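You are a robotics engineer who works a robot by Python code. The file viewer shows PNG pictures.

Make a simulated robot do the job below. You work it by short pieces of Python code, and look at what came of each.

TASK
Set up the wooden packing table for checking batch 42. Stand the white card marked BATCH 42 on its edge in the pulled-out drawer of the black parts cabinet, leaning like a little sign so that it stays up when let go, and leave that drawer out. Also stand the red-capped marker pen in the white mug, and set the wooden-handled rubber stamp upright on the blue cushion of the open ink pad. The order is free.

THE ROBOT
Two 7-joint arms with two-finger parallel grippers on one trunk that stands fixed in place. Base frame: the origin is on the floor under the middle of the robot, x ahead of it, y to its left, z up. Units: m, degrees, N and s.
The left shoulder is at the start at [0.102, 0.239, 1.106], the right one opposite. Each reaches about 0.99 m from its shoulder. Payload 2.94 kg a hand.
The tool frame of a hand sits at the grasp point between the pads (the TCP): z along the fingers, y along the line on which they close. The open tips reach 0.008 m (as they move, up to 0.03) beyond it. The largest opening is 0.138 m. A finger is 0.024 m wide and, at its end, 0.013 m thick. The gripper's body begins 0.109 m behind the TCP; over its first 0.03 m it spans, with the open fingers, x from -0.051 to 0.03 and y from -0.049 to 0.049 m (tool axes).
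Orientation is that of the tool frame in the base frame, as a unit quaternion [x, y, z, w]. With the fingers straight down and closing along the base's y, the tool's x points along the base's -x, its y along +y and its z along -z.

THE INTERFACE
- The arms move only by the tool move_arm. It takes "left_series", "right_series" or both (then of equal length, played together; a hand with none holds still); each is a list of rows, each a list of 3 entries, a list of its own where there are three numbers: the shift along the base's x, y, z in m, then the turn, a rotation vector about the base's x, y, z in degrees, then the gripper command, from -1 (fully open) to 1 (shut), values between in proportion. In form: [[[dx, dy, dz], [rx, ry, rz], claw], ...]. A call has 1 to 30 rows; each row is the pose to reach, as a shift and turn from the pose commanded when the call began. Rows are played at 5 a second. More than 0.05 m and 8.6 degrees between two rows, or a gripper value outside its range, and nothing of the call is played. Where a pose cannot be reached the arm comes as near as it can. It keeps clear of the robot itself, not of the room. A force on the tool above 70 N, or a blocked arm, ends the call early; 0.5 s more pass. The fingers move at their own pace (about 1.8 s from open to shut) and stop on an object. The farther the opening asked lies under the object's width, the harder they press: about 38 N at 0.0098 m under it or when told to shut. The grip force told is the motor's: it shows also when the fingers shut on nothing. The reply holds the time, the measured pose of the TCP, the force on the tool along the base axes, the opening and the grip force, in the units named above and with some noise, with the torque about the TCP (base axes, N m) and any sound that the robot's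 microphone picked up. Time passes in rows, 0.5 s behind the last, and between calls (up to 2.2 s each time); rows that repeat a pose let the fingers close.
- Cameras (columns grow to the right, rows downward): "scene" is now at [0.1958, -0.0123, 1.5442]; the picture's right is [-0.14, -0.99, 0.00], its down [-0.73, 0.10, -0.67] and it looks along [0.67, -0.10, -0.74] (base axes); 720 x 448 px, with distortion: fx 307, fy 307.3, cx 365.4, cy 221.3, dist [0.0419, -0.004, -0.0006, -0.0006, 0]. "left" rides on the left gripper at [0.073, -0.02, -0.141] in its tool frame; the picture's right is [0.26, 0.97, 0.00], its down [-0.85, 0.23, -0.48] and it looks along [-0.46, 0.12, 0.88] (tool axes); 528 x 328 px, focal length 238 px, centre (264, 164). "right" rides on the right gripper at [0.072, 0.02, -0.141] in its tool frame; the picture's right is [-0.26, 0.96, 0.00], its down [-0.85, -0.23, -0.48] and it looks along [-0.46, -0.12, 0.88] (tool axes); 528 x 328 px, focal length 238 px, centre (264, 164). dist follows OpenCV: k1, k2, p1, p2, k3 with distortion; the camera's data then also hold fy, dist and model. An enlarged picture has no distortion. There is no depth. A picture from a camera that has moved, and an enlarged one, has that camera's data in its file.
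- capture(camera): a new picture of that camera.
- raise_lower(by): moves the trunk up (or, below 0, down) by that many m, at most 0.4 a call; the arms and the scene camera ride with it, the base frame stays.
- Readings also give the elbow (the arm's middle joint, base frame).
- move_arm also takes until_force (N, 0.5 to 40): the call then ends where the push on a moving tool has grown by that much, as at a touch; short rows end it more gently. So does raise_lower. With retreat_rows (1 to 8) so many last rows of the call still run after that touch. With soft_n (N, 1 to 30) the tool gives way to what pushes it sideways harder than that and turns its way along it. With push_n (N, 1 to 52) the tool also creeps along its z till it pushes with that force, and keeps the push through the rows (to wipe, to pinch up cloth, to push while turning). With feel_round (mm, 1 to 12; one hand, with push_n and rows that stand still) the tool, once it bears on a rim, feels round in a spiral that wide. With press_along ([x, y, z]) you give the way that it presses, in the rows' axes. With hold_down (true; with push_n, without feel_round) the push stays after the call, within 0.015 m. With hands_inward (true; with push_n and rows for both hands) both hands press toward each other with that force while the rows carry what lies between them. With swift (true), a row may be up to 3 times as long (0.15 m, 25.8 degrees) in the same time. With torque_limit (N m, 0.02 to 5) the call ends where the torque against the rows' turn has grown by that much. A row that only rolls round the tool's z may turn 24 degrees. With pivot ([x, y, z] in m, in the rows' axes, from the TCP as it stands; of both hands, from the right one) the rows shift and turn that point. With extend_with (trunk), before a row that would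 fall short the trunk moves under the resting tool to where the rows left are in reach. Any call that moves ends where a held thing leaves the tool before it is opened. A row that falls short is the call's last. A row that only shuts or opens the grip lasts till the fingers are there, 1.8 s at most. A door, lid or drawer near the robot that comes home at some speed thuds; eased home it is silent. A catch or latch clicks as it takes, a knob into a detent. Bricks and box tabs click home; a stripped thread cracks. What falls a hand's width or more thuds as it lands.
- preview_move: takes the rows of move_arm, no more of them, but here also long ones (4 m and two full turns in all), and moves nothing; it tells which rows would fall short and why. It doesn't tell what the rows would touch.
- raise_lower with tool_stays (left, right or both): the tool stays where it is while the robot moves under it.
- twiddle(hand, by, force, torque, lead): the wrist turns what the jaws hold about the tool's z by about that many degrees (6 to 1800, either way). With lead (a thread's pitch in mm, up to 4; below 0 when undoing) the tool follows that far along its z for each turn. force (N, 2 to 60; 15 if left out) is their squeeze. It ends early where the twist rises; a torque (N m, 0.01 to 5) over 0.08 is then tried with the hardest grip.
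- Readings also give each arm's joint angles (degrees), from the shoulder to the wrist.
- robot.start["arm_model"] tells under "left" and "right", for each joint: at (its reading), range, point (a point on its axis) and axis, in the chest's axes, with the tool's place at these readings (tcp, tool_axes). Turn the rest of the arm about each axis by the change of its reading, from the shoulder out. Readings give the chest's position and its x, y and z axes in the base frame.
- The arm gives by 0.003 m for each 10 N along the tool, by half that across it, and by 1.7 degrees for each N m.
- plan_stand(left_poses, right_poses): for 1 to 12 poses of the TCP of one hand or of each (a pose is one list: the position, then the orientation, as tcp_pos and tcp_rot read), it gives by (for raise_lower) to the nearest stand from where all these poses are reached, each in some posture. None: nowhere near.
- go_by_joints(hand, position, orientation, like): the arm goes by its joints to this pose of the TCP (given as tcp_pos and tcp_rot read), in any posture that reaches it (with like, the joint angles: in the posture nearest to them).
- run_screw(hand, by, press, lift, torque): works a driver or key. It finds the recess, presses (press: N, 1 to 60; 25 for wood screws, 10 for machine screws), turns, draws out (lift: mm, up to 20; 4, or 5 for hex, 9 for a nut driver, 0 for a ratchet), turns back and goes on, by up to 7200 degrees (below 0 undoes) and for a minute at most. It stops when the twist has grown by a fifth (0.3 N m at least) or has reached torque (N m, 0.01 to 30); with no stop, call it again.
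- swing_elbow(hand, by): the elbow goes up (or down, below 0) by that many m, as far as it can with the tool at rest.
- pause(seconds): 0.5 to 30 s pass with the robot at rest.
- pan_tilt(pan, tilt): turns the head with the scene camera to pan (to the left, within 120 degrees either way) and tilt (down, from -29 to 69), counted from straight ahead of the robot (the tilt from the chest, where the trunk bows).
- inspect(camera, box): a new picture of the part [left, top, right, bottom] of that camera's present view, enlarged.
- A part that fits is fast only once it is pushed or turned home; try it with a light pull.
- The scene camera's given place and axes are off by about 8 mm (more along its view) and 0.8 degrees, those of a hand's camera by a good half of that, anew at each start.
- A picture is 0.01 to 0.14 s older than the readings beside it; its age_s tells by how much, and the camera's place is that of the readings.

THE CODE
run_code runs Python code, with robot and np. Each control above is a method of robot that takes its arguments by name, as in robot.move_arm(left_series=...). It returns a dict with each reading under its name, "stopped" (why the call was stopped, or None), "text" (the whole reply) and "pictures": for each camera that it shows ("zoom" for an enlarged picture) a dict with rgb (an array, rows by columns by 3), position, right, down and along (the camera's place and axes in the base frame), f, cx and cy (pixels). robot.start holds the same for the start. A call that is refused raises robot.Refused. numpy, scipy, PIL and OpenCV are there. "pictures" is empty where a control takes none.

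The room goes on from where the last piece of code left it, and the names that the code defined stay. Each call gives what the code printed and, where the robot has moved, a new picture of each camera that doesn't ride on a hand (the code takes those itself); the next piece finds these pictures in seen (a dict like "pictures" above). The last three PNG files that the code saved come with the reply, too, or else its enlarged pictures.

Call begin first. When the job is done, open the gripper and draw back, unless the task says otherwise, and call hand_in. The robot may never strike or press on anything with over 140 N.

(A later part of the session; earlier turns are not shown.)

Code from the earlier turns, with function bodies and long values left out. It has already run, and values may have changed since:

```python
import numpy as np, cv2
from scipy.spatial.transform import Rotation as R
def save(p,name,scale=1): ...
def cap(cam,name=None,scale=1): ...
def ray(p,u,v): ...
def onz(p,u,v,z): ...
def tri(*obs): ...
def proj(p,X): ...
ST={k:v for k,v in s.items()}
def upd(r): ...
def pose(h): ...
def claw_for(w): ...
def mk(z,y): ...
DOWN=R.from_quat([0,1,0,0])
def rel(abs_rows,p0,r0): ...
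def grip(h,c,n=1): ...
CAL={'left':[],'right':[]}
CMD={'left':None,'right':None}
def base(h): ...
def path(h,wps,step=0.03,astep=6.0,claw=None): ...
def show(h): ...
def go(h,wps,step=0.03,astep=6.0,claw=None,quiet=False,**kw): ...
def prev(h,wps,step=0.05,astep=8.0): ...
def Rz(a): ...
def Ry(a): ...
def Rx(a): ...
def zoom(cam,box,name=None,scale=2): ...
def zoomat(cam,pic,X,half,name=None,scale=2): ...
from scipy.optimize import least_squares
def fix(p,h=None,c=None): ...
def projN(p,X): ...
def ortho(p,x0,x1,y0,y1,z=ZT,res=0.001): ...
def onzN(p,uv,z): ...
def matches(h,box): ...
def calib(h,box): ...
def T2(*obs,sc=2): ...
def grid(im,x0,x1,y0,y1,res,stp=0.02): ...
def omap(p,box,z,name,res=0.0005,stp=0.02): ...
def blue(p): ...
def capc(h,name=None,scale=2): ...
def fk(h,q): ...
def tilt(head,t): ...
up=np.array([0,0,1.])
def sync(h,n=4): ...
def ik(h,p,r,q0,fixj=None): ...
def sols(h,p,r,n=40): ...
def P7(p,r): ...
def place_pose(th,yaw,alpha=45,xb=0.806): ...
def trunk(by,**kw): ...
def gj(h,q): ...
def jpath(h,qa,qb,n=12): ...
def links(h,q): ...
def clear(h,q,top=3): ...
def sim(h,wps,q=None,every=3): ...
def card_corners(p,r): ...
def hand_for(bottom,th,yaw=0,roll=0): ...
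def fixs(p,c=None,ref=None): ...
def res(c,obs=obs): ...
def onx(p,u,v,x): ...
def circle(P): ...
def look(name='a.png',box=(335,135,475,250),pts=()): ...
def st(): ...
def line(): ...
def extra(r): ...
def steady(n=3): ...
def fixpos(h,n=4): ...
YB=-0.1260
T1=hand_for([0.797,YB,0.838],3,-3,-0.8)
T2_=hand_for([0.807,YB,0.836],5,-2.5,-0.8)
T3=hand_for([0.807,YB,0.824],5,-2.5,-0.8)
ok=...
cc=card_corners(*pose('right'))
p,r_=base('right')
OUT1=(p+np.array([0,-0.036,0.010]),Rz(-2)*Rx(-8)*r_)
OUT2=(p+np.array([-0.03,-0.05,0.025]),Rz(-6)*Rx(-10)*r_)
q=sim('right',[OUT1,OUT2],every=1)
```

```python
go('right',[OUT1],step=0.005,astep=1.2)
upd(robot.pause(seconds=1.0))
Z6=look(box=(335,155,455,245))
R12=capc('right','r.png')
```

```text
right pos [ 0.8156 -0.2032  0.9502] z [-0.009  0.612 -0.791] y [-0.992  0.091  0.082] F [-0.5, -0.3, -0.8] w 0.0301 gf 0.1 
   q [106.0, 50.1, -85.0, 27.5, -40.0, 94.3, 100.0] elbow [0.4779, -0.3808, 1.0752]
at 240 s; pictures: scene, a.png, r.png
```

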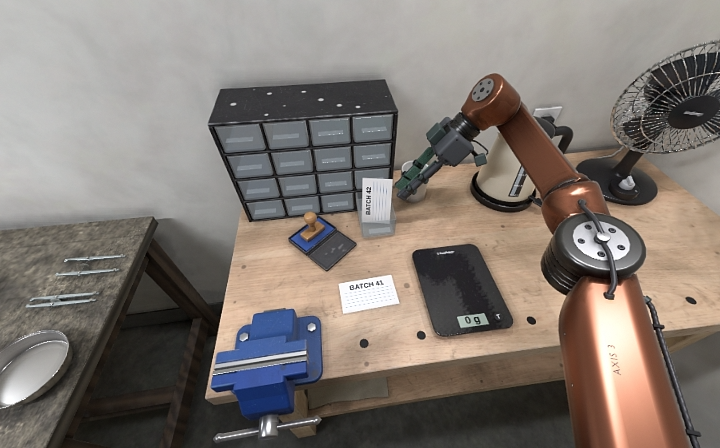

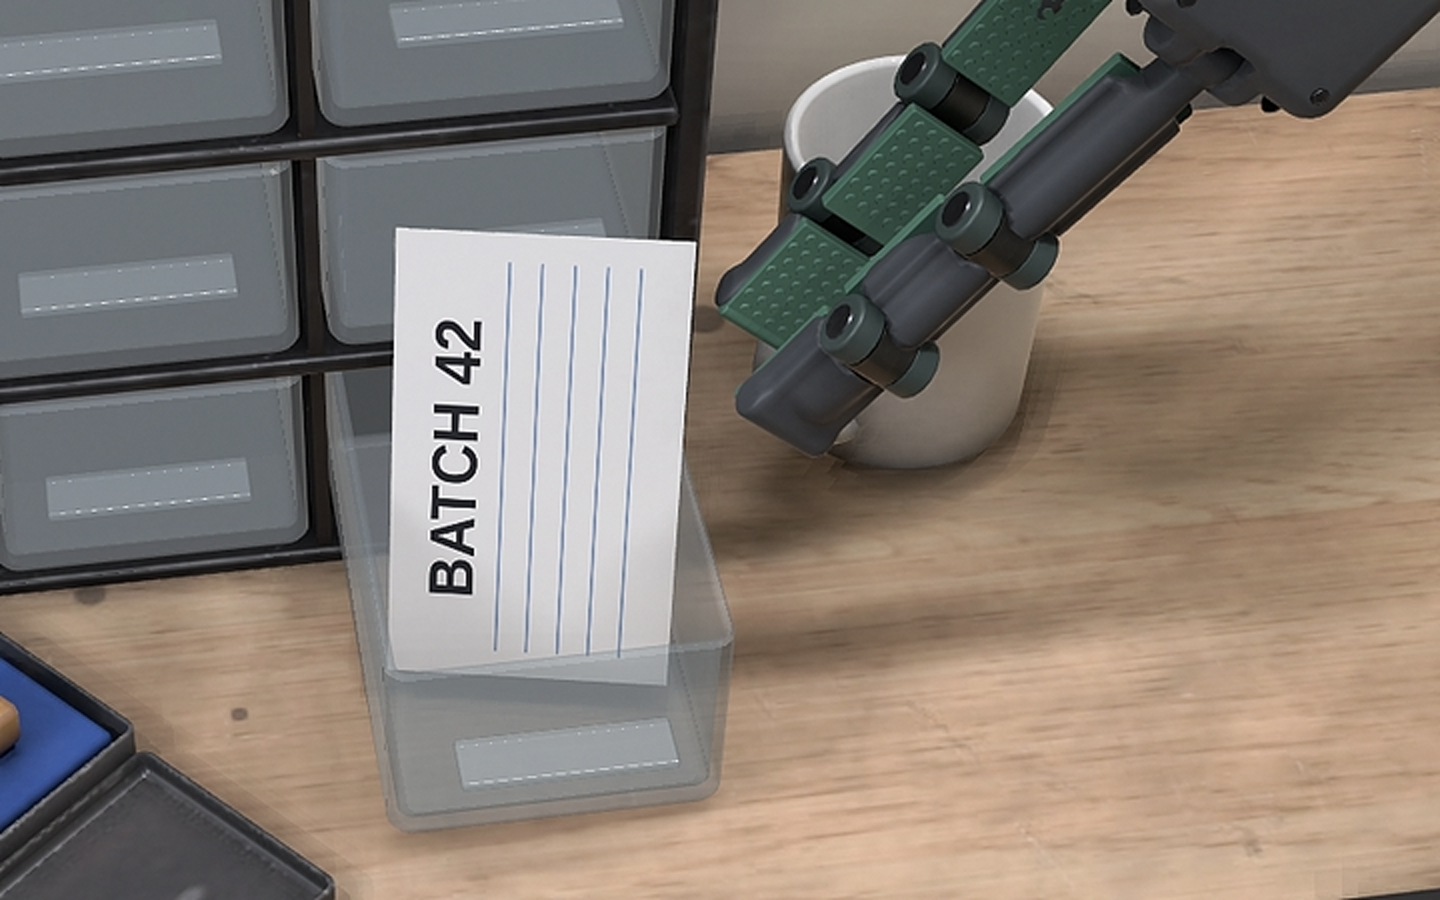

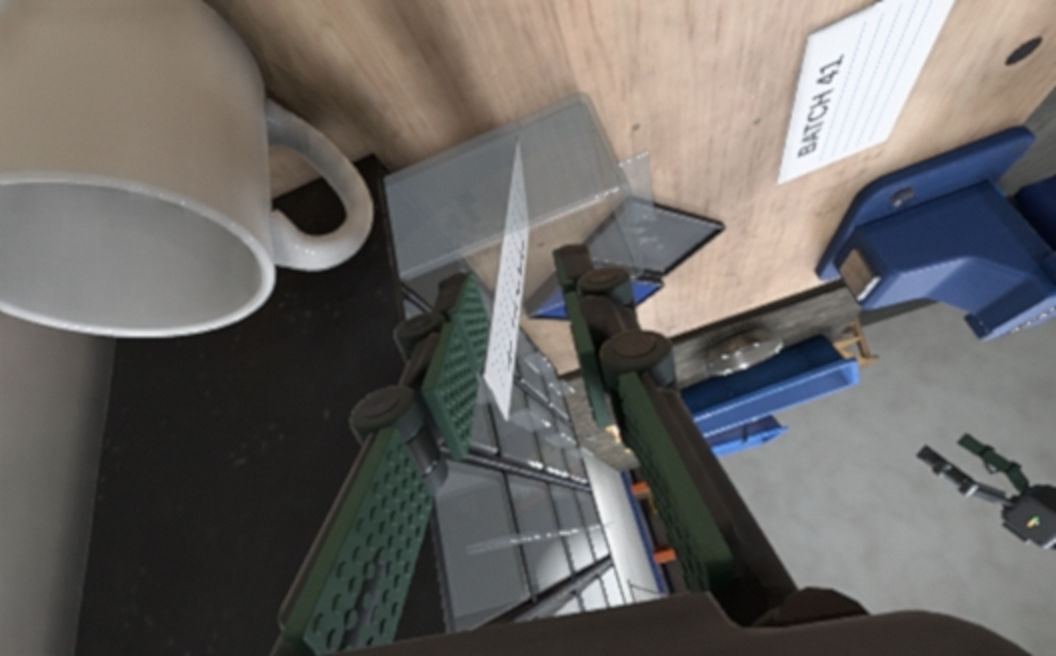

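```python
def fitcard(obs,x0):
    def corners(x):
        Rc=Rz(x[3])*Ry(x[4])*Rx(x[5])
        return np.array([x[:3]+Rc.apply(v) for v in([0,0.0381,0],[0,-0.0381,0],[0,-0.0381,0.127],[0,0.0381,0.127])])
    def f(x):
        C=corners(x);out=[]
        for p,k,u,v,wt in obs:
            o,d=ray(p,u,v);e=C[k]-o;out+=list((e-d*(e@d))*1000*wt)
        return out
    o=least_squares(f,x0,x_scale=[.001]*3+[1]*3);print('bottom',o.x[:3],'yaw,lean,roll',o.x[3:].round(1),'res',np.linalg.norm(np.reshape(o.fun,(-1,3)),axis=1).round(1));print(corners(o.x));return o.x
zs=fixs(Z6);rr=fix(R12)
xc=fitcard([(zs,0,387/2,668/2,1),(zs,1,666/2,685/2,1),(zs,2,696/2,241/2,1),(zs,3,396/2,228/2,1),(rr,1,518/2,141/2,1),(rr,2,484/2,376/2,1),(rr,3,507/2,421/2,1)],[0.807,-0.127,0.83,0,20,0])
go('right',[OUT2],step=0.005,astep=1.2)
upd(robot.pause(seconds=3.0))
Z7=look(box=(335,155,455,245))
R13=capc('right','r.png')
```

```text
bottom [ 0.8075 -0.1261  0.8334] yaw,lean,roll [-12.3  19.9   0.3] res [0.9 0.8 0.8 1.3 3.3 0.5 0.5]
[[ 0.8157 -0.0889  0.8336]
 [ 0.7993 -0.1633  0.8332]
 [ 0.8414 -0.1731  0.9526]
 [ 0.8577 -0.0987  0.953 ]]
right pos [ 0.7866 -0.2158  0.9683] z [ 0.03   0.582 -0.813] y [-0.984  0.161  0.079] F [0.5, -0.2, 0.0] w 0.0301 gf 0.2 
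   q [106.9, 60.2, -83.6, 45.2, -42.8, 88.2, 110.1] elbow [0.4438, -0.436, 1.0992]
at 245 s; pictures: scene, a.png, r.png
```

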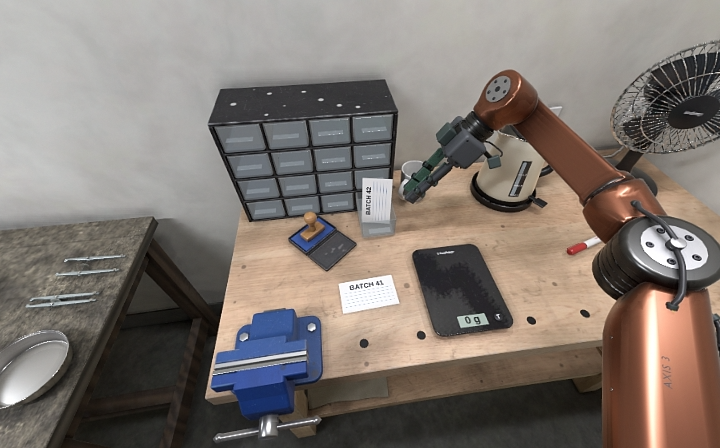

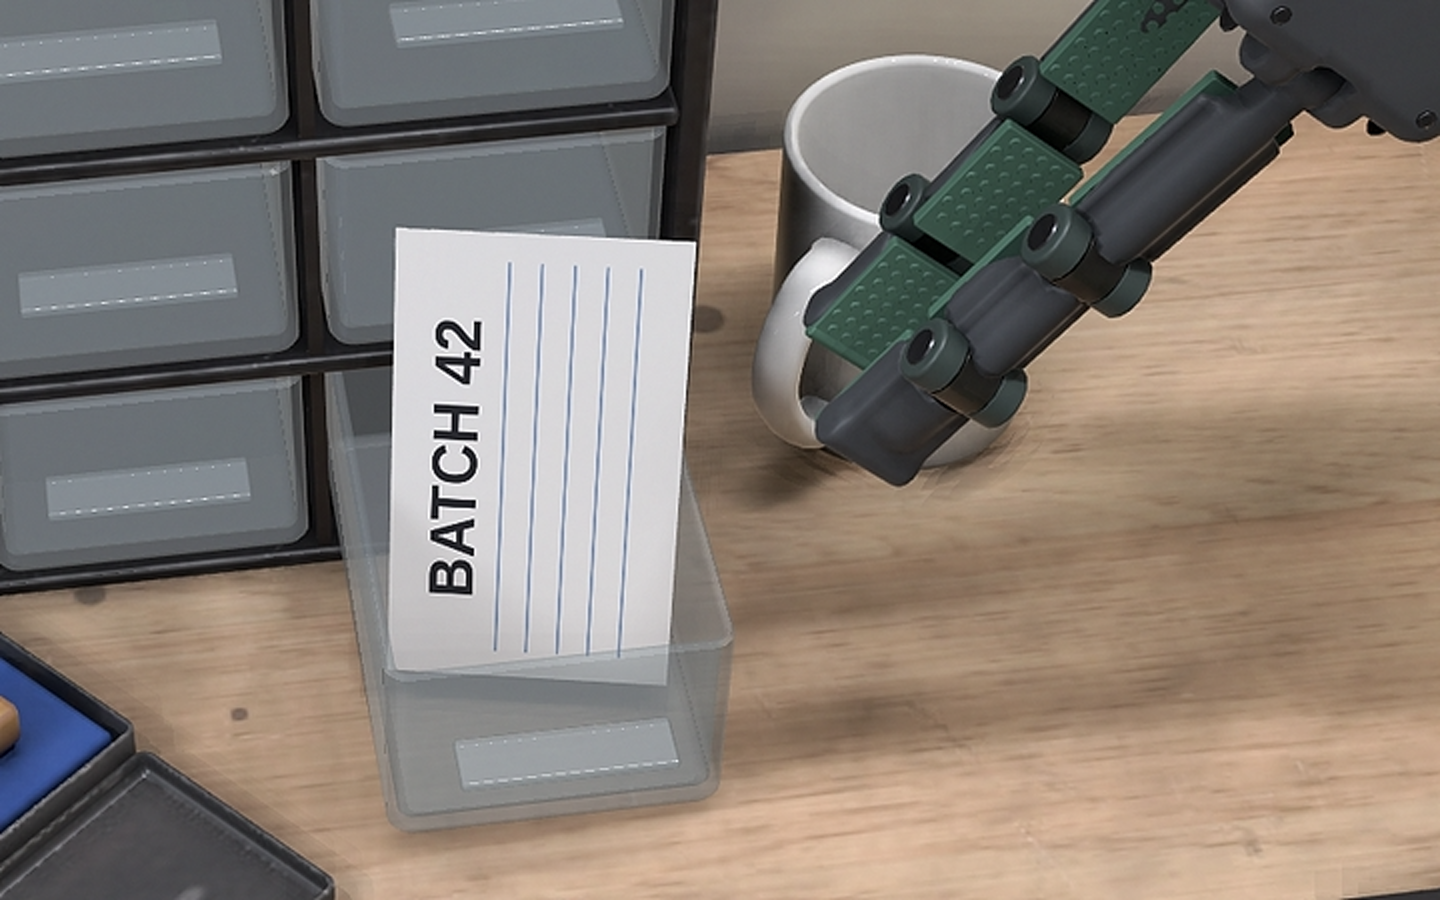

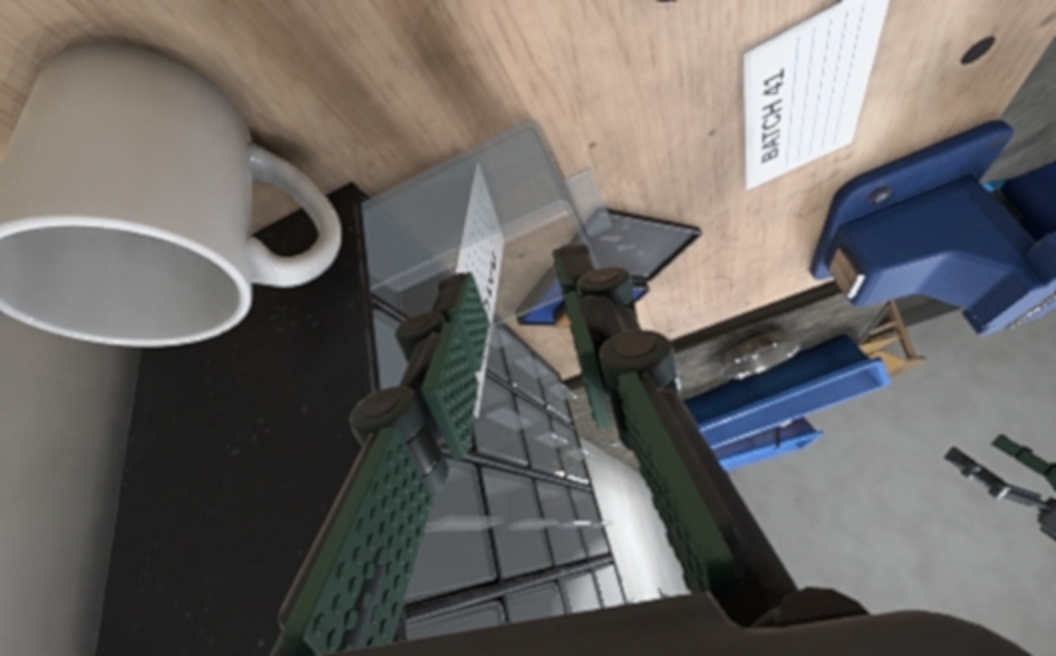

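```python
CARD0=Z7
p,r_=base('right')
go('right',[(p+np.array([-0.06,-0.03,0.03]),Rz(-8)*r_),((0.62,-0.36,1.06),Rz(-20)*r_)],step=0.012,astep=3)
trunk(0.07);steady();sync('right')
def marker(p,z=0.829):
    p=fix(p);im,X=ortho(p,0.60,0.74,-0.76,-0.55,z=z,res=0.0003);f=im.astype(int)
    red=(f[...,0]>f[...,1]*1.7)&(f[...,0]>70);n,lab,st_,ce=cv2.connectedComponentsWithStats(red.astype(np.uint8));o=np.argsort(-st_[1:,4])[:2]+1
    A=X[lab==o[0]];Bq=X[lab==o[1]];t=Bq.mean(0)-A.mean(0);t/=np.linalg.norm(t);nn=np.cross(up,t)
    print('cap c',A.mean(0),'tail c',Bq.mean(0),'t',t,'cap extent',np.percentile((A-A.mean(0))@t,[0.3,99.7]),'w',np.percentile((A-A.mean(0))@nn,[1,99]),'len',np.percentile((Bq-A.mean(0))@t,99.5));return A.mean(0),t
for k in(0,1,2,4,5):
    try: marker(CAL['right'][k])
    except Exception as e: print(k,e)
```

```text
right pos [ 0.6193 -0.3577  1.059 ] z [ 0.225  0.54  -0.811] y [-0.874  0.481  0.077] F [0.0, -0.3, -0.5] w 0.0301 gf 0.1 
   q [108.7, 98.3, -77.3, 82.2, -44.9, 84.9, 133.1] elbow [0.2456, -0.577, 1.1393]
trunk ([-0.244, 0.49], [0.0619, 0.0007, 1.0716]) pitch 10.0 shoulder [ 0.1061 -0.2419  1.0842]
left pos [0.3136 0.6909 1.0991] z [ 0.312  0.352 -0.882] y [-0.757  0.653 -0.007] F [-0.4, 0.9, -0.1] w 0.138 gf 0.1 
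   q [102.0, 146.6, -70.2, 125.2, 96.9, -90.3, 51.6] elbow [-0.0915, 0.5458, 1.1813]
right pos [ 0.6204 -0.3602  1.1284] z [ 0.228  0.536 -0.813] y [-0.869  0.489  0.08 ] F [0.4, 0.4, 1.0] w 0.0301 gf 0.1 
   q [87.5, 89.5, -52.6, 74.9, -53.1, 91.1, 136.2] elbow [0.2601, -0.5728, 1.1759]
  spread [0.     0.0001 0.0001 0.     0.     0.    ] chest [0.0619, 0.0007, 1.0717] [-0.244, 0.49]
cap c [ 0.6523 -0.6075  0.829 ] tail c [ 0.6836 -0.7131  0.829 ] t [ 0.2848 -0.9586  0.    ] cap extent [-0.0235  0.0234] w [-0.0092  0.0093] len 0.11267544059088494
cap c [ 0.6512 -0.6082  0.829 ] tail c [ 0.6823 -0.714   0.829 ] t [ 0.2821 -0.9594  0.    ] cap extent [-0.0248  0.025 ] w [-0.01    0.0102] len 0.11397500392444924
cap c [ 0.6522 -0.6079  0.829 ] tail c [ 0.684  -0.7152  0.829 ] t [ 0.2848 -0.9586  0.    ] cap extent [-0.0261  0.0267] w [-0.0113  0.0114] len 0.11727619607314743
cap c [ 0.6521 -0.6081  0.829 ] tail c [ 0.6829 -0.7129  0.829 ] t [ 0.2819 -0.9595  0.    ] cap extent [-0.0237  0.0235] w [-0.0102  0.0103] len 0.11295547488003749
cap c [ 0.6522 -0.6077  0.829 ] tail c [ 0.6842 -0.7142  0.829 ] t [ 0.2879 -0.9576  0.    ] cap extent [-0.0249  0.0247] w [-0.0093  0.0094] len 0.11445883632445368
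at 253 s; pictures: scene
```

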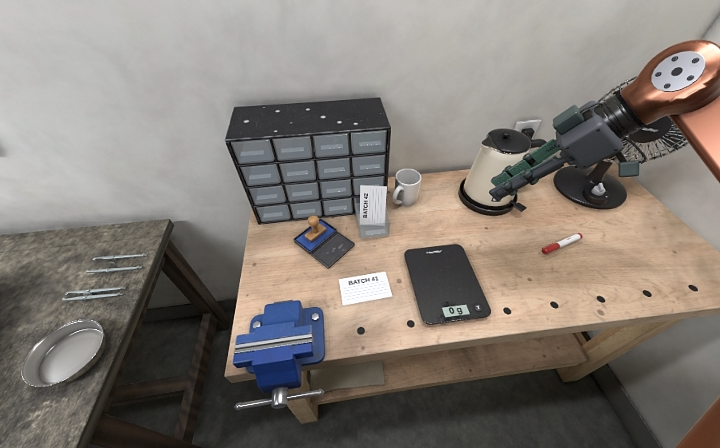

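```python
tm=np.array([0.284,-0.959,0]);tm/=np.linalg.norm(tm);MC=np.array([0.652,-0.608,0.830])
a=np.radians(30);zm=tm*np.sin(a)-up*np.cos(a);rm=mk(zm,-np.cross(up,tm))
TipM=MC+0.011*tm;TipM[2]=0.8275;Gm=TipM-0.0288*zm
MinT=(rm.inv().apply(MC+0.113*tm-Gm),rm.inv().apply(tm))   # tail point, axis in tool frame
MUG=np.array([0.912,-0.2555,0.918])
def mug_pose(tail,head,lean):
    r=Rz(head)*Ry(-(60-lean))*DOWN
    return np.array(tail)-r.apply(MinT[0]),r
for hd_ in (25,):
    p_,r_=mug_pose([0.912,-0.2555,0.83],hd_,8);print(p_,r_.as_matrix().round(2),r_.apply(MinT[1]))
Wm=[((0.62,-0.52,1.02),mk([0,0,-1],-np.cross(up,tm))),(Gm-0.08*zm,rm),(Gm,rm)]
q=sim('right',Wm,every=2);prev('right',Wm)
```

```text
[ 0.9065 -0.258   0.9484] [[-0.56 -0.42  0.71]
 [-0.26  0.91  0.33]
 [-0.79 -0.   -0.62]] [-0.1261 -0.0588 -0.9903]
[ 0.62  -0.38   1.115] [ 89.  88. -54.  71. -56.  96. 128.] 0.0 [(0.127, 'hub', 'fan'), (0.132, 'fore2', 'fan')]
[ 0.62  -0.42   1.088] [ 91.  86. -57.  65. -64. 104. 112.] 0.0 [(0.106, 'hub', 'fan'), (0.111, 'fore2', 'fan')]
[ 0.62  -0.46   1.061] [ 92.  84. -59.  62. -72. 107.  96.] 0.0 [(0.093, 'hub', 'fan'), (0.098, 'fore2', 'fan')]
[ 0.62  -0.5    1.034] [ 92.  85. -62.  62. -80. 108.  81.] 0.0 [(0.087, 'hub', 'fan'), (0.092, 'fore2', 'fan')]
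[ 0.625 -0.532  0.995] [ 91.  86. -64.  69. -89. 102.  77.] 0.0 [(0.104, 'hub', 'fan'), (0.109, 'cam', 'fan')]
[ 0.635 -0.555  0.946] [  88.   87.  -68.   79. -102.   95.   84.] 0.0 [(0.122, 'cam', 'fan'), (0.138, 'fing', 'table')]
[ 0.645 -0.586  0.887] [  83.   86.  -71.   81. -110.   87.   88.] 0.0 [(0.077, 'fing', 'table'), (0.111, 'cam', 'fan')]
[ 0.651 -0.605  0.852] [  80.   85.  -72.   78. -110.   83.   87.] 0.0 [(0.042, 'fing', 'table'), (0.093, 'cam', 'fan')]
14 rows: every row is in reach
at 253 s; pictures: scene
```

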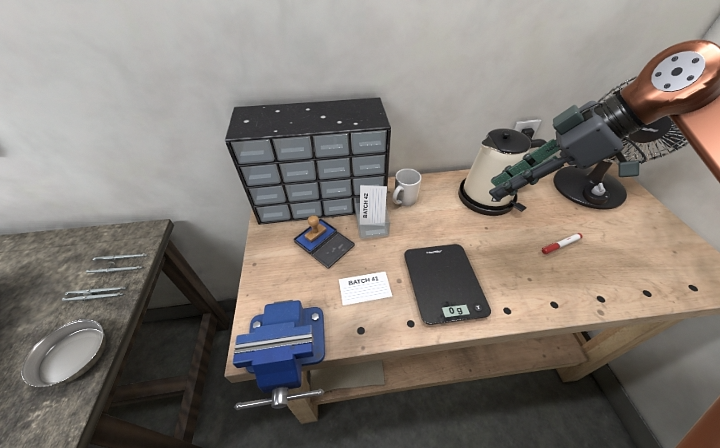

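```python
Wm=[((0.56,-0.48,1.03),mk([0,0,-1],-np.cross(up,tm))),(Gm-0.12*zm,rm),(Gm-0.06*zm,rm)]
go('right',Wm,step=0.02,astep=4,claw=claw_for(0.05));steady()
print(clear('right',np.array(ST['right_joint angles'])))
R14=capc('right','r.png');marker(R14,0.83)
print(proj(fix(R14),MC)*2)
```

```text
right pos [ 0.6436 -0.575   0.9054] z [ 0.138 -0.473 -0.87 ] y [-0.96  -0.281  0.   ] F [0.1, 0.5, -0.1] w 0.0502 gf 0.0 
   q [80.9, 86.2, -64.7, 82.2, -110.8, 91.8, 88.2] elbow [0.2799, -0.5689, 1.1428]
  spread [0.0001 0.0001 0.     0.     0.0001 0.    ] chest [0.0619, 0.0007, 1.0717] [-0.244, 0.49]
[(0.095, 'fing', 'table'), (0.12, 'cam', 'fan'), (0.125, 'fing', 'fan')]
cap c [ 0.6522 -0.6069  0.83  ] tail c [ 0.684  -0.7124  0.83  ] t [ 0.2889 -0.9573  0.    ] cap extent [-0.0243  0.0241] w [-0.0085  0.0085] len 0.11409521911925799
[524.0474 256.835 ]
at 260 s; pictures: scene, r.png
```

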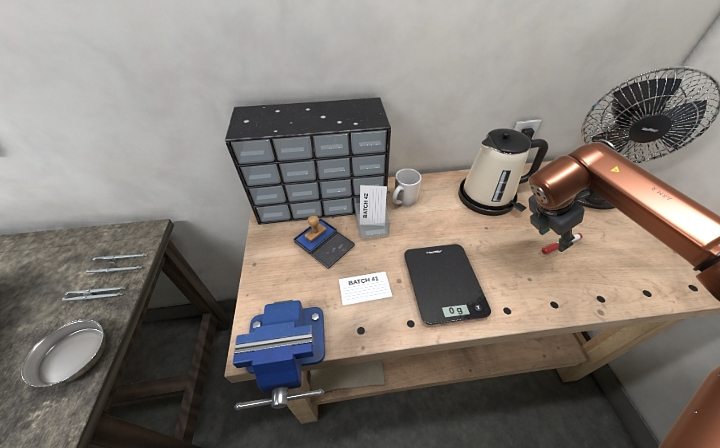

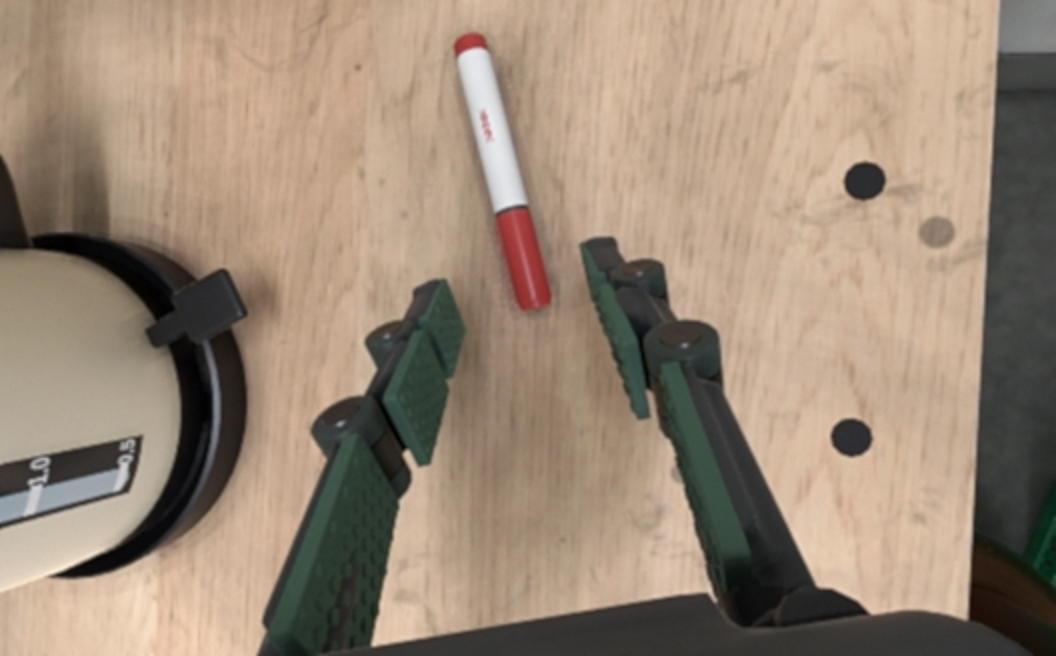

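```python
sync('right')
go('right',[(Gm+0.012*up,rm)],step=0.008,claw=claw_for(0.034),until_force=4)
R15=capc('right','a.png')
go('right',[(Gm-0.005*up,rm)],step=0.001,until_force=2.5)
print(Gm)
grip('right',claw_for(0.024))
grip('right',claw_for(0.008),3)
R16=capc('right','r.png');GM=pose('right')
```

```text
right pos [ 0.6501 -0.6063  0.8644] z [ 0.138 -0.489 -0.862] y [-0.957 -0.289  0.011] F [0.2, 0.5, 0.0] w 0.0339 gf 0.1 
   q [77.0, 85.2, -65.8, 78.4, -112.5, 86.0, 86.0] elbow [0.2818, -0.576, 1.1267]
  >> stopped in row 17 (right hand): the force on the tool changed by as much as was asked; the commanded pose now lies on the row's line, as far along as the tool got
right pos [ 0.6491 -0.6059  0.8512] z [ 0.139 -0.489 -0.861] y [-0.958 -0.288  0.009] F [0.5, -0.2, 0.4] w 0.0339 gf 0.0 
   q [75.9, 84.8, -65.9, 78.4, -112.9, 85.0, 86.8] elbow [0.2809, -0.5737, 1.1231]
[ 0.651  -0.6047  0.8524]
right pos [ 0.6494 -0.6056  0.851 ] z [ 0.139 -0.489 -0.861] y [-0.958 -0.288  0.009] F [0.2, 0.7, 0.4] w 0.024 gf 0.0 
   q [75.9, 84.8, -66.0, 78.4, -112.9, 85.0, 86.8] elbow [0.2826, -0.5717, 1.1203]
right pos [ 0.6486 -0.6055  0.8508] z [ 0.139 -0.483 -0.864] y [-0.958 -0.287  0.006] F [1.0, -0.2, -0.3] w 0.0199 gf 37.6 
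   q [75.7, 85.0, -65.8, 78.5, -112.5, 84.7, 86.7] elbow [0.2821, -0.5723, 1.1233]
at 269 s; pictures: scene, a.png, r.png
```

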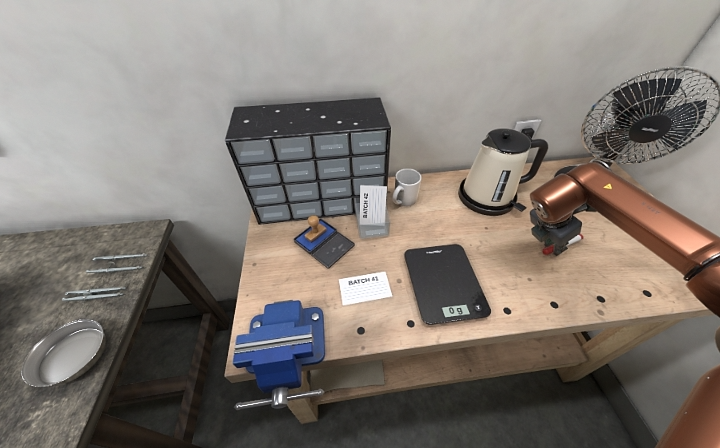

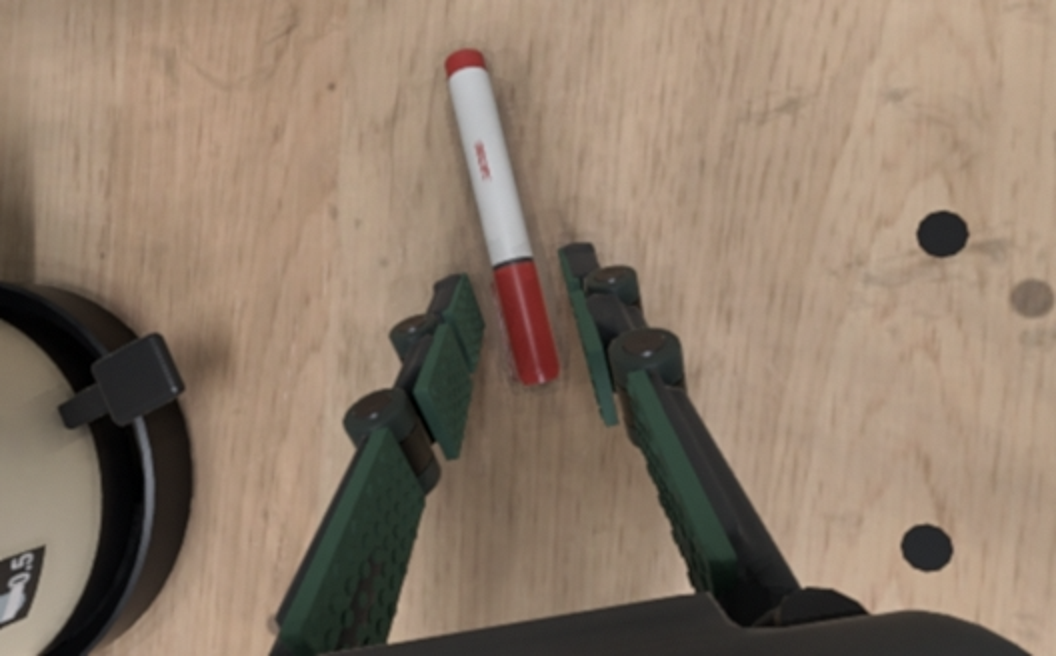

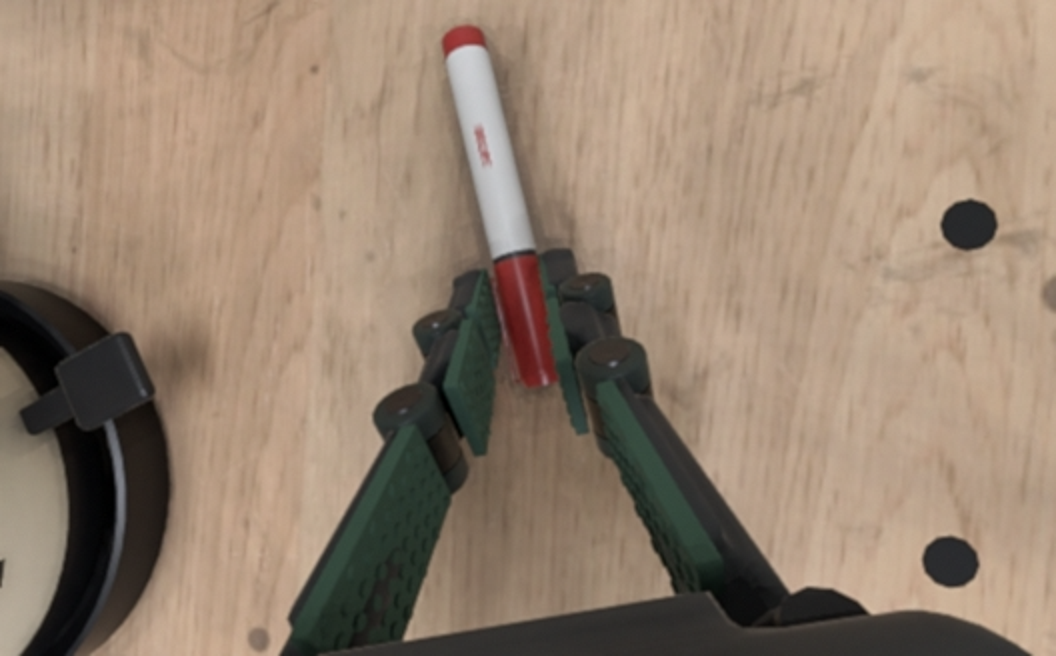

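```python
sync('right');GM=base('right')
MinT=(GM[1].inv().apply(np.array([0.6521,-0.607,0.8295])+0.114*tm-GM[0])*[1,0,1],GM[1].inv().apply(tm));print(MinT)
go('right',[(GM[0]+0.03*up,None)],step=0.005)
go('right',[(GM[0]+np.array([-0.04,0.06,0.15]),None)],step=0.015)
R17=capc('right','r.png');print(proj(fix(R17),pose('right')[0]+pose('right')[1].apply(MinT[0]))*2)
HM=25
Wg=[((0.60,-0.46,1.06),Rz(-25)*Rz(106.5-180)*Rz(180)*DOWN*R.identity()) ]
r_mid=mk([0,0,-1],[-np.sin(np.radians(70)),np.cos(np.radians(70)),0])
Wg=[((0.58,-0.44,1.06),r_mid),mug_pose([0.72,-0.33,0.96],HM+5,8),mug_pose([0.85,-0.275,0.955],HM,8),mug_pose([0.912,-0.2555,0.945],HM,8)]
q=sim('right',Wg+[mug_pose([0.912,-0.2555,0.826],HM,8)],every=2);prev('right',Wg+[mug_pose([0.912,-0.2555,0.826],HM,8)])
print([ (p+r.apply(MinT[0])).round(2).tolist() for p,r,c in path('right',Wg,0.06,15)])
```

```text
(array([ 0.09  , -0.    ,  0.0769]), array([0.8644, 0.0028, 0.5028]))
right pos [ 0.6504 -0.6043  0.8822] z [ 0.14  -0.479 -0.866] y [-0.957 -0.29   0.005] F [0.4, 0.0, -0.5] w 0.0199 gf 37.9 
   q [77.9, 85.8, -64.7, 78.2, -111.9, 87.6, 84.9] elbow [0.2761, -0.5725, 1.1333]
right pos [ 0.6107 -0.5445  1.0017] z [ 0.139 -0.481 -0.866] y [-0.958 -0.287  0.006] F [-0.1, 0.0, -1.0] w 0.0199 gf 37.6 
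   q [87.6, 89.2, -59.3, 87.9, -108.9, 104.4, 87.3] elbow [0.2662, -0.5711, 1.1725]
[458.7121  28.1459]
[ 0.604 -0.528  1.011] [  88.   88.  -58.   85. -105.  108.   93.] 0.0 [(0.173, 'cam', 'fan'), (0.182, 'fing', 'fan')]
[ 0.594 -0.493  1.03 ] [ 90.  86. -56.  81. -96. 112. 105.] 0.0 [(0.178, 'hub', 'fan'), (0.183, 'fore2', 'fan')]
[ 0.585 -0.458  1.05 ] [ 94.  86. -59.  78. -85. 112. 118.] 0.0 [(0.172, 'hub', 'fan'), (0.177, 'fore2', 'fan')]
[ 0.595 -0.428  1.062] [ 92.  87. -57.  77. -78. 107. 130.] 0.0 [(0.165, 'hub', 'fan'), (0.17, 'fore2', 'fan')]
[ 0.625 -0.404  1.066] [ 88.  88. -54.  79. -72.  95. 139.] 0.0 [(0.16, 'hub', 'fan'), (0.165, 'fore2', 'fan')]
[ 0.655 -0.38   1.07 ] [ 84.  90. -52.  82. -69.  82. 147.] 0.0 [(0.163, 'hub', 'fan'), (0.168, 'fore2', 'fan')]
[ 0.685 -0.356  1.074] [ 79.  92. -50.  87. -67.  66. 157.] 0.0 [(0.175, 'hub', 'fan'), (0.176, 'fing', 'kettle2')]
[ 0.715 -0.333  1.078] [ 75.  93. -50.  92. -70.  50. 169.] 0.0 [(0.166, 'fing', 'kettle2'), (0.192, 'hub', 'fan')]
[ 0.78  -0.305  1.076] [103.  86. -85.  84. -65.  41. 169.] 0.0 [(0.143, 'fing', 'kettle2'), (0.145, 'fing', 'cab')]
[ 0.845 -0.277  1.073] [110.  75. -95.  73. -61.  38. 169.] 0.0 [(0.089, 'fing', 'cab'), (0.122, 'body', 'cab')]
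[ 0.907 -0.258  1.063] [107.  64. -93.  57. -56.  40. 162.] 0.0 [(0.063, 'fing', 'cab'), (0.074, 'body', 'cab')]
[ 0.907 -0.258  0.984] [100.  64. -94.  61. -57.  32. 162.] 0.0 [(0.063, 'fing', 'cab'), (0.064, 'fing', 'mug')]
[ 0.907 -0.258  0.944] [ 97.  63. -94.  61. -57.  28. 161.] 0.0 [(0.024, 'fing', 'mug'), (0.063, 'fing', 'cab')]
23 rows: every row is in reach
[[0.62, -0.63, 0.98], [0.59, -0.6, 0.98], [0.57, -0.56, 0.98], [0.55, -0.52, 0.98], [0.58, -0.49, 0.97], [0.61, -0.45, 0.96], [0.64, -0.41, 0.96], [0.68, -0.37, 0.96], [0.72, -0.33, 0.96], [0.76, -0.31, 0.96], [0.81, -0.29, 0.96], [0.85, -0.28, 0.95], [0.88, -0.27, 0.95], [0.91, -0.26, 0.94]]
at 273 s; pictures: scene, r.png
```

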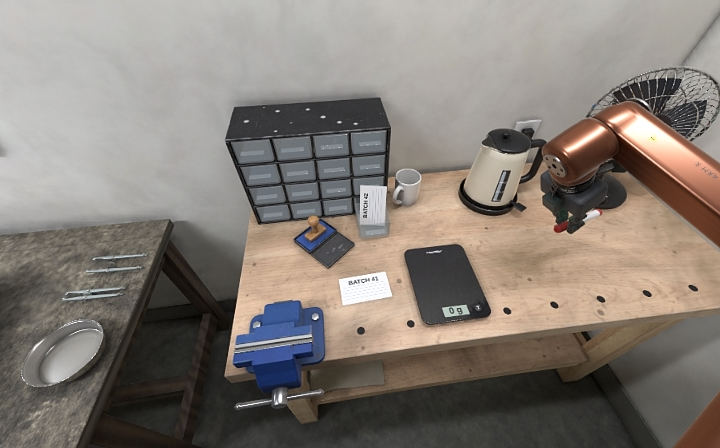

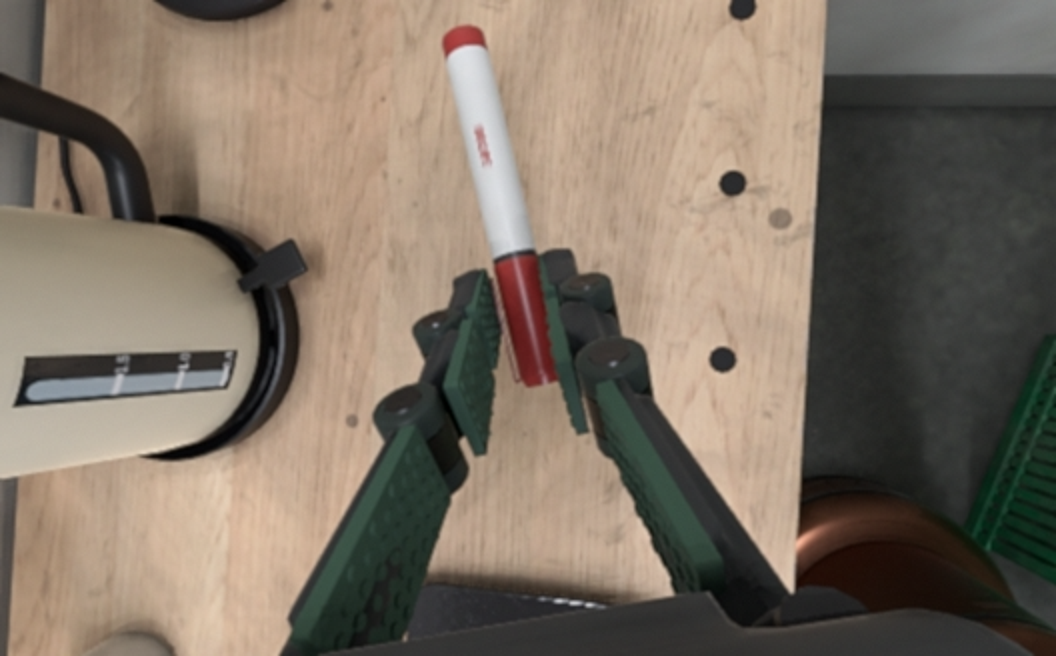

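```python
HM=35
Wg=[((0.58,-0.44,1.06),r_mid),mug_pose([0.72,-0.30,0.96],52,10),mug_pose([0.83,-0.275,0.955],40,8)]
Wf=[mug_pose([0.912,-0.2555,0.945],HM,8),mug_pose([0.912,-0.2555,0.826],HM,8)]
q=sim('right',Wg+Wf,every=2);r=prev('right',Wg+Wf)
if 'every row is in reach' in r['text']:
    go('right',Wg,step=0.015,astep=3);steady()
    R18=capc('right','r.png')
    Z10=look(box=(335,110,485,230))
```

```text
[ 0.604 -0.528  1.011] [  88.   88.  -58.   85. -105.  108.   93.] 0.0 [(0.173, 'cam', 'fan'), (0.182, 'fing', 'fan')]
[ 0.594 -0.493  1.03 ] [ 90.  86. -56.  81. -96. 112. 105.] 0.0 [(0.178, 'hub', 'fan'), (0.183, 'fore2', 'fan')]
[ 0.585 -0.458  1.05 ] [ 94.  86. -59.  78. -85. 112. 118.] 0.0 [(0.172, 'hub', 'fan'), (0.177, 'fore2', 'fan')]
[ 0.6   -0.42   1.063] [ 92.  86. -56.  76. -76. 107. 128.] 0.0 [(0.161, 'hub', 'fan'), (0.166, 'fore2', 'fan')]
[ 0.64  -0.38   1.068] [ 88.  85. -53.  75. -69.  95. 133.] 0.0 [(0.146, 'hub', 'fan'), (0.151, 'fore2', 'fan')]
[ 0.68  -0.341  1.073] [ 81.  84. -49.  76. -62.  81. 138.] 0.0 [(0.142, 'hub', 'fan'), (0.147, 'fore2', 'fan')]
[ 0.719 -0.301  1.078] [ 74.  82. -45.  79. -57.  65. 141.] 0.0 [(0.148, 'hub', 'fan'), (0.153, 'fore2', 'fan')]
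[ 0.79  -0.286  1.075] [ 81.  74. -50.  71. -65.  60. 147.] 0.0 [(0.126, 'fing', 'cab'), (0.145, 'fing', 'kettle2')]
[ 0.853 -0.272  1.07 ] [ 86.  66. -53.  60. -70.  58. 150.] 0.0 [(0.086, 'fing', 'cab'), (0.123, 'body', 'cab')]
[ 0.908 -0.259  1.063] [ 91.  58. -56.  47. -73.  57. 148.] 0.0 [(0.069, 'fing', 'cab'), (0.087, 'body', 'cab')]
[ 0.908 -0.259  0.984] [ 83.  58. -55.  51. -72.  51. 147.] 0.0 [(0.064, 'fing', 'mug'), (0.064, 'hub', 'kettle2')]
[ 0.908 -0.259  0.944] [ 79.  57. -55.  52. -72.  48. 146.] 0.0 [(0.024, 'fing', 'mug'), (0.041, 'hub', 'kettle2')]
21 rows: every row is in reach
right pos [ 0.8259 -0.2804  1.0737] z [ 0.603  0.505 -0.618] y [-0.643  0.766 -0.001] F [-0.2, 0.1, -0.9] w 0.0199 gf 38.1 
   q [85.2, 71.1, -54.8, 66.0, -66.9, 57.4, 150.0] elbow [0.3602, -0.5177, 1.1246]
  spread [0.0003 0.0001 0.0003 0.     0.     0.0001] chest [0.0619, 0.0008, 1.072] [-0.242, 0.492]
at 284 s; pictures: scene, r.png, a.png
```

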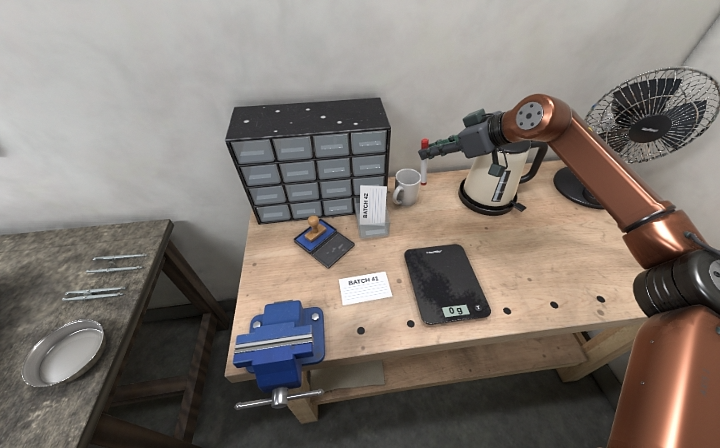

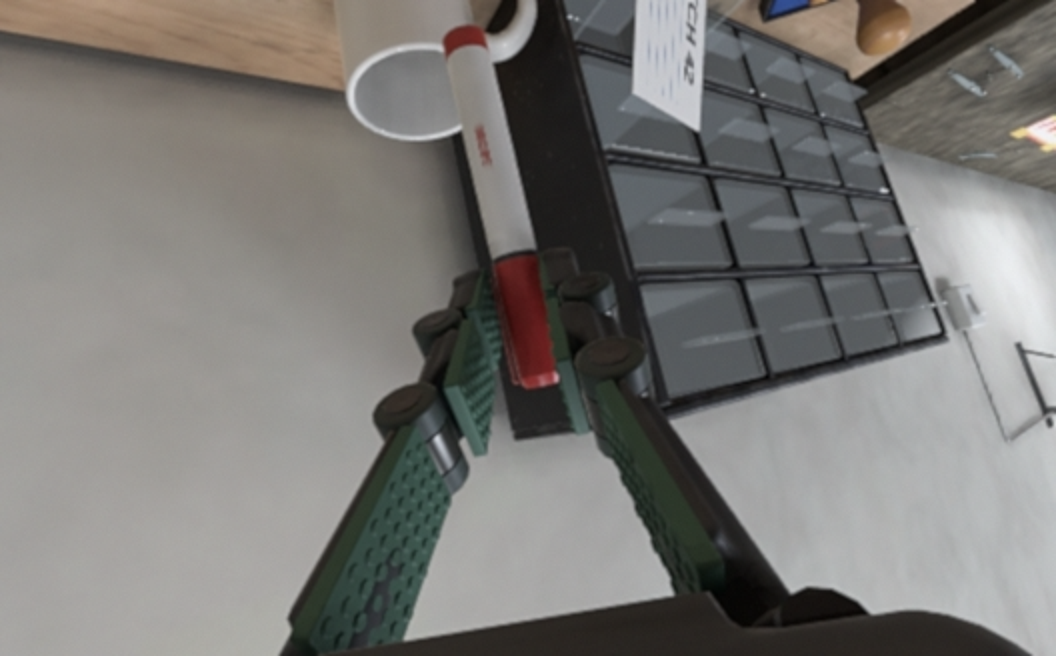

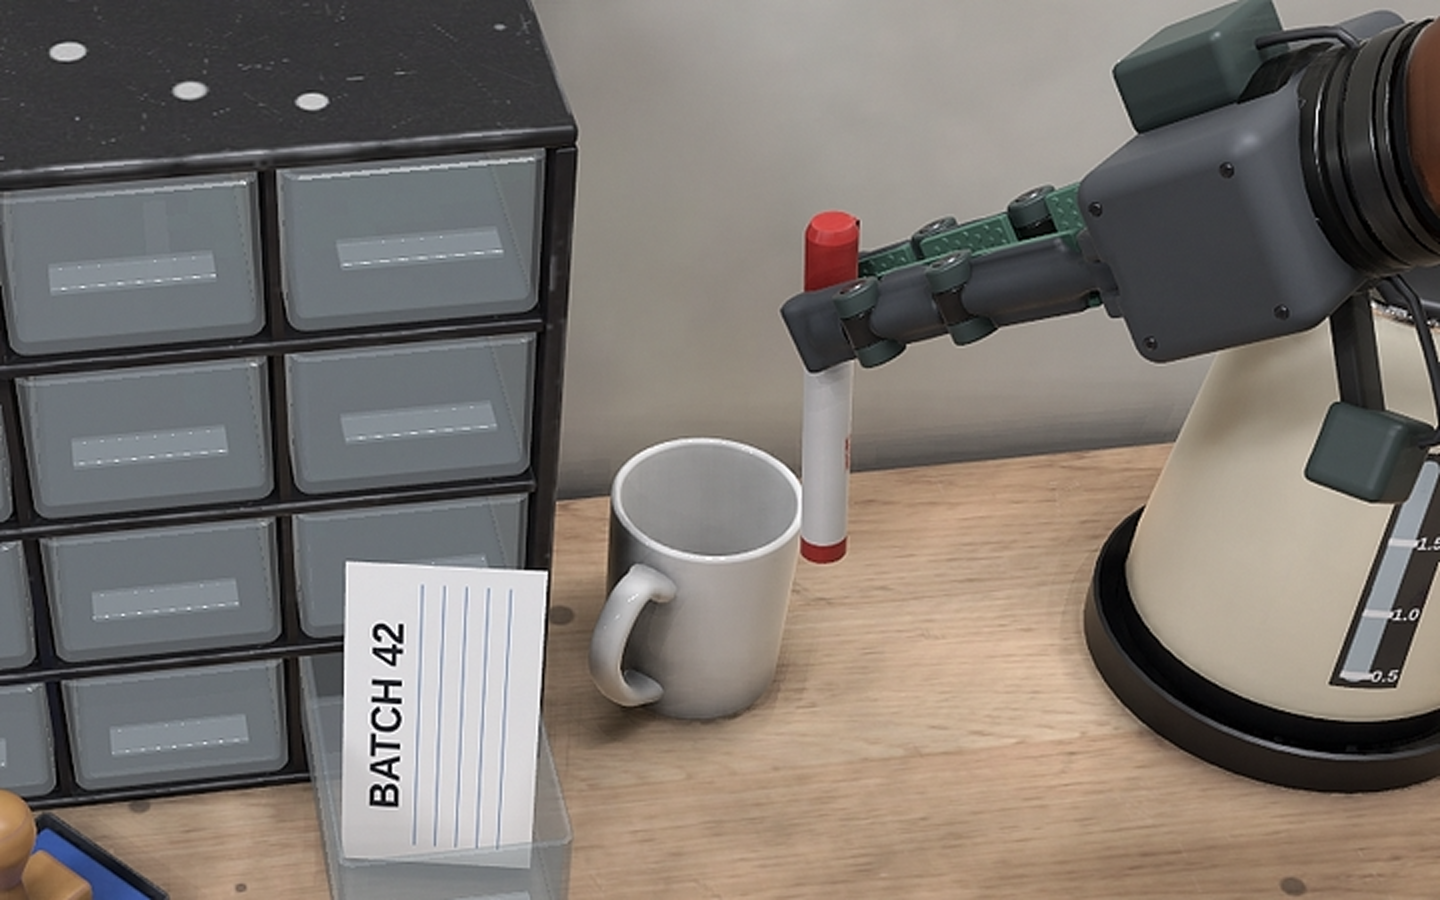

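```python
for z in(0.912,0.918,0.924):
    print(z,circle([onz(fixs(Z10),u/2,v/2,z) for u,v in[(612,492),(635,455),(700,438),(760,450),(795,480),(785,540),(720,562),(660,552),(625,525)]]),circle([onz(fix(R18),u/2,v/2,z) for u,v in[(346,95),(358,66),(400,45),(440,43),(358,118),(390,137),(425,140),(458,132)]]))
HM=28
h_=np.array([np.cos(np.radians(HM)),np.sin(np.radians(HM)),0]);TM=np.array([0.912,-0.2555,0])+0.002*h_
sync('right')
go('right',[mug_pose(TM+0.94*up,HM,8)],step=0.006,astep=1.5,until_force=4);steady()
print(clear('right',np.array(ST['right_joint angles'])))
tail=pose('right')[0]+pose('right')[1].apply(MinT[0]);print(tail)
R19=capc('right','r.png')
Z11=look(box=(345,110,475,220),pts=[tail,MUG])
```

```text
0.912 (array([ 0.9215, -0.2583]), np.float64(0.03987849961824527)) (array([ 0.9228, -0.2509]), np.float64(0.04178900203669943))
0.918 (array([ 0.9144, -0.256 ]), np.float64(0.039489543644938285)) (array([ 0.9157, -0.2543]), np.float64(0.04047419522062422))
0.924 (array([ 0.9073, -0.2537]), np.float64(0.03910058767164439)) (array([ 0.9086, -0.2578]), np.float64(0.039159388404531495))
right pos [ 0.9122 -0.2553  1.0603] z [ 0.696  0.372 -0.614] y [-0.471  0.882  0.001] F [0.1, -0.5, -0.2] w 0.0199 gf 38.0 
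   q [92.6, 59.7, -61.4, 52.2, -77.0, 52.1, 161.1] elbow [0.4125, -0.4571, 1.1313]
  spread [0.0001 0.0001 0.0001 0.     0.     0.    ] chest [0.0619, 0.0008, 1.072] [-0.242, 0.492]
[(0.061, 'fing', 'cab'), (0.074, 'body', 'cab'), (0.088, 'wrist', 'cab')]
[ 0.9168 -0.2523  0.9421]
at 290 s; pictures: scene, r.png, a.png
```

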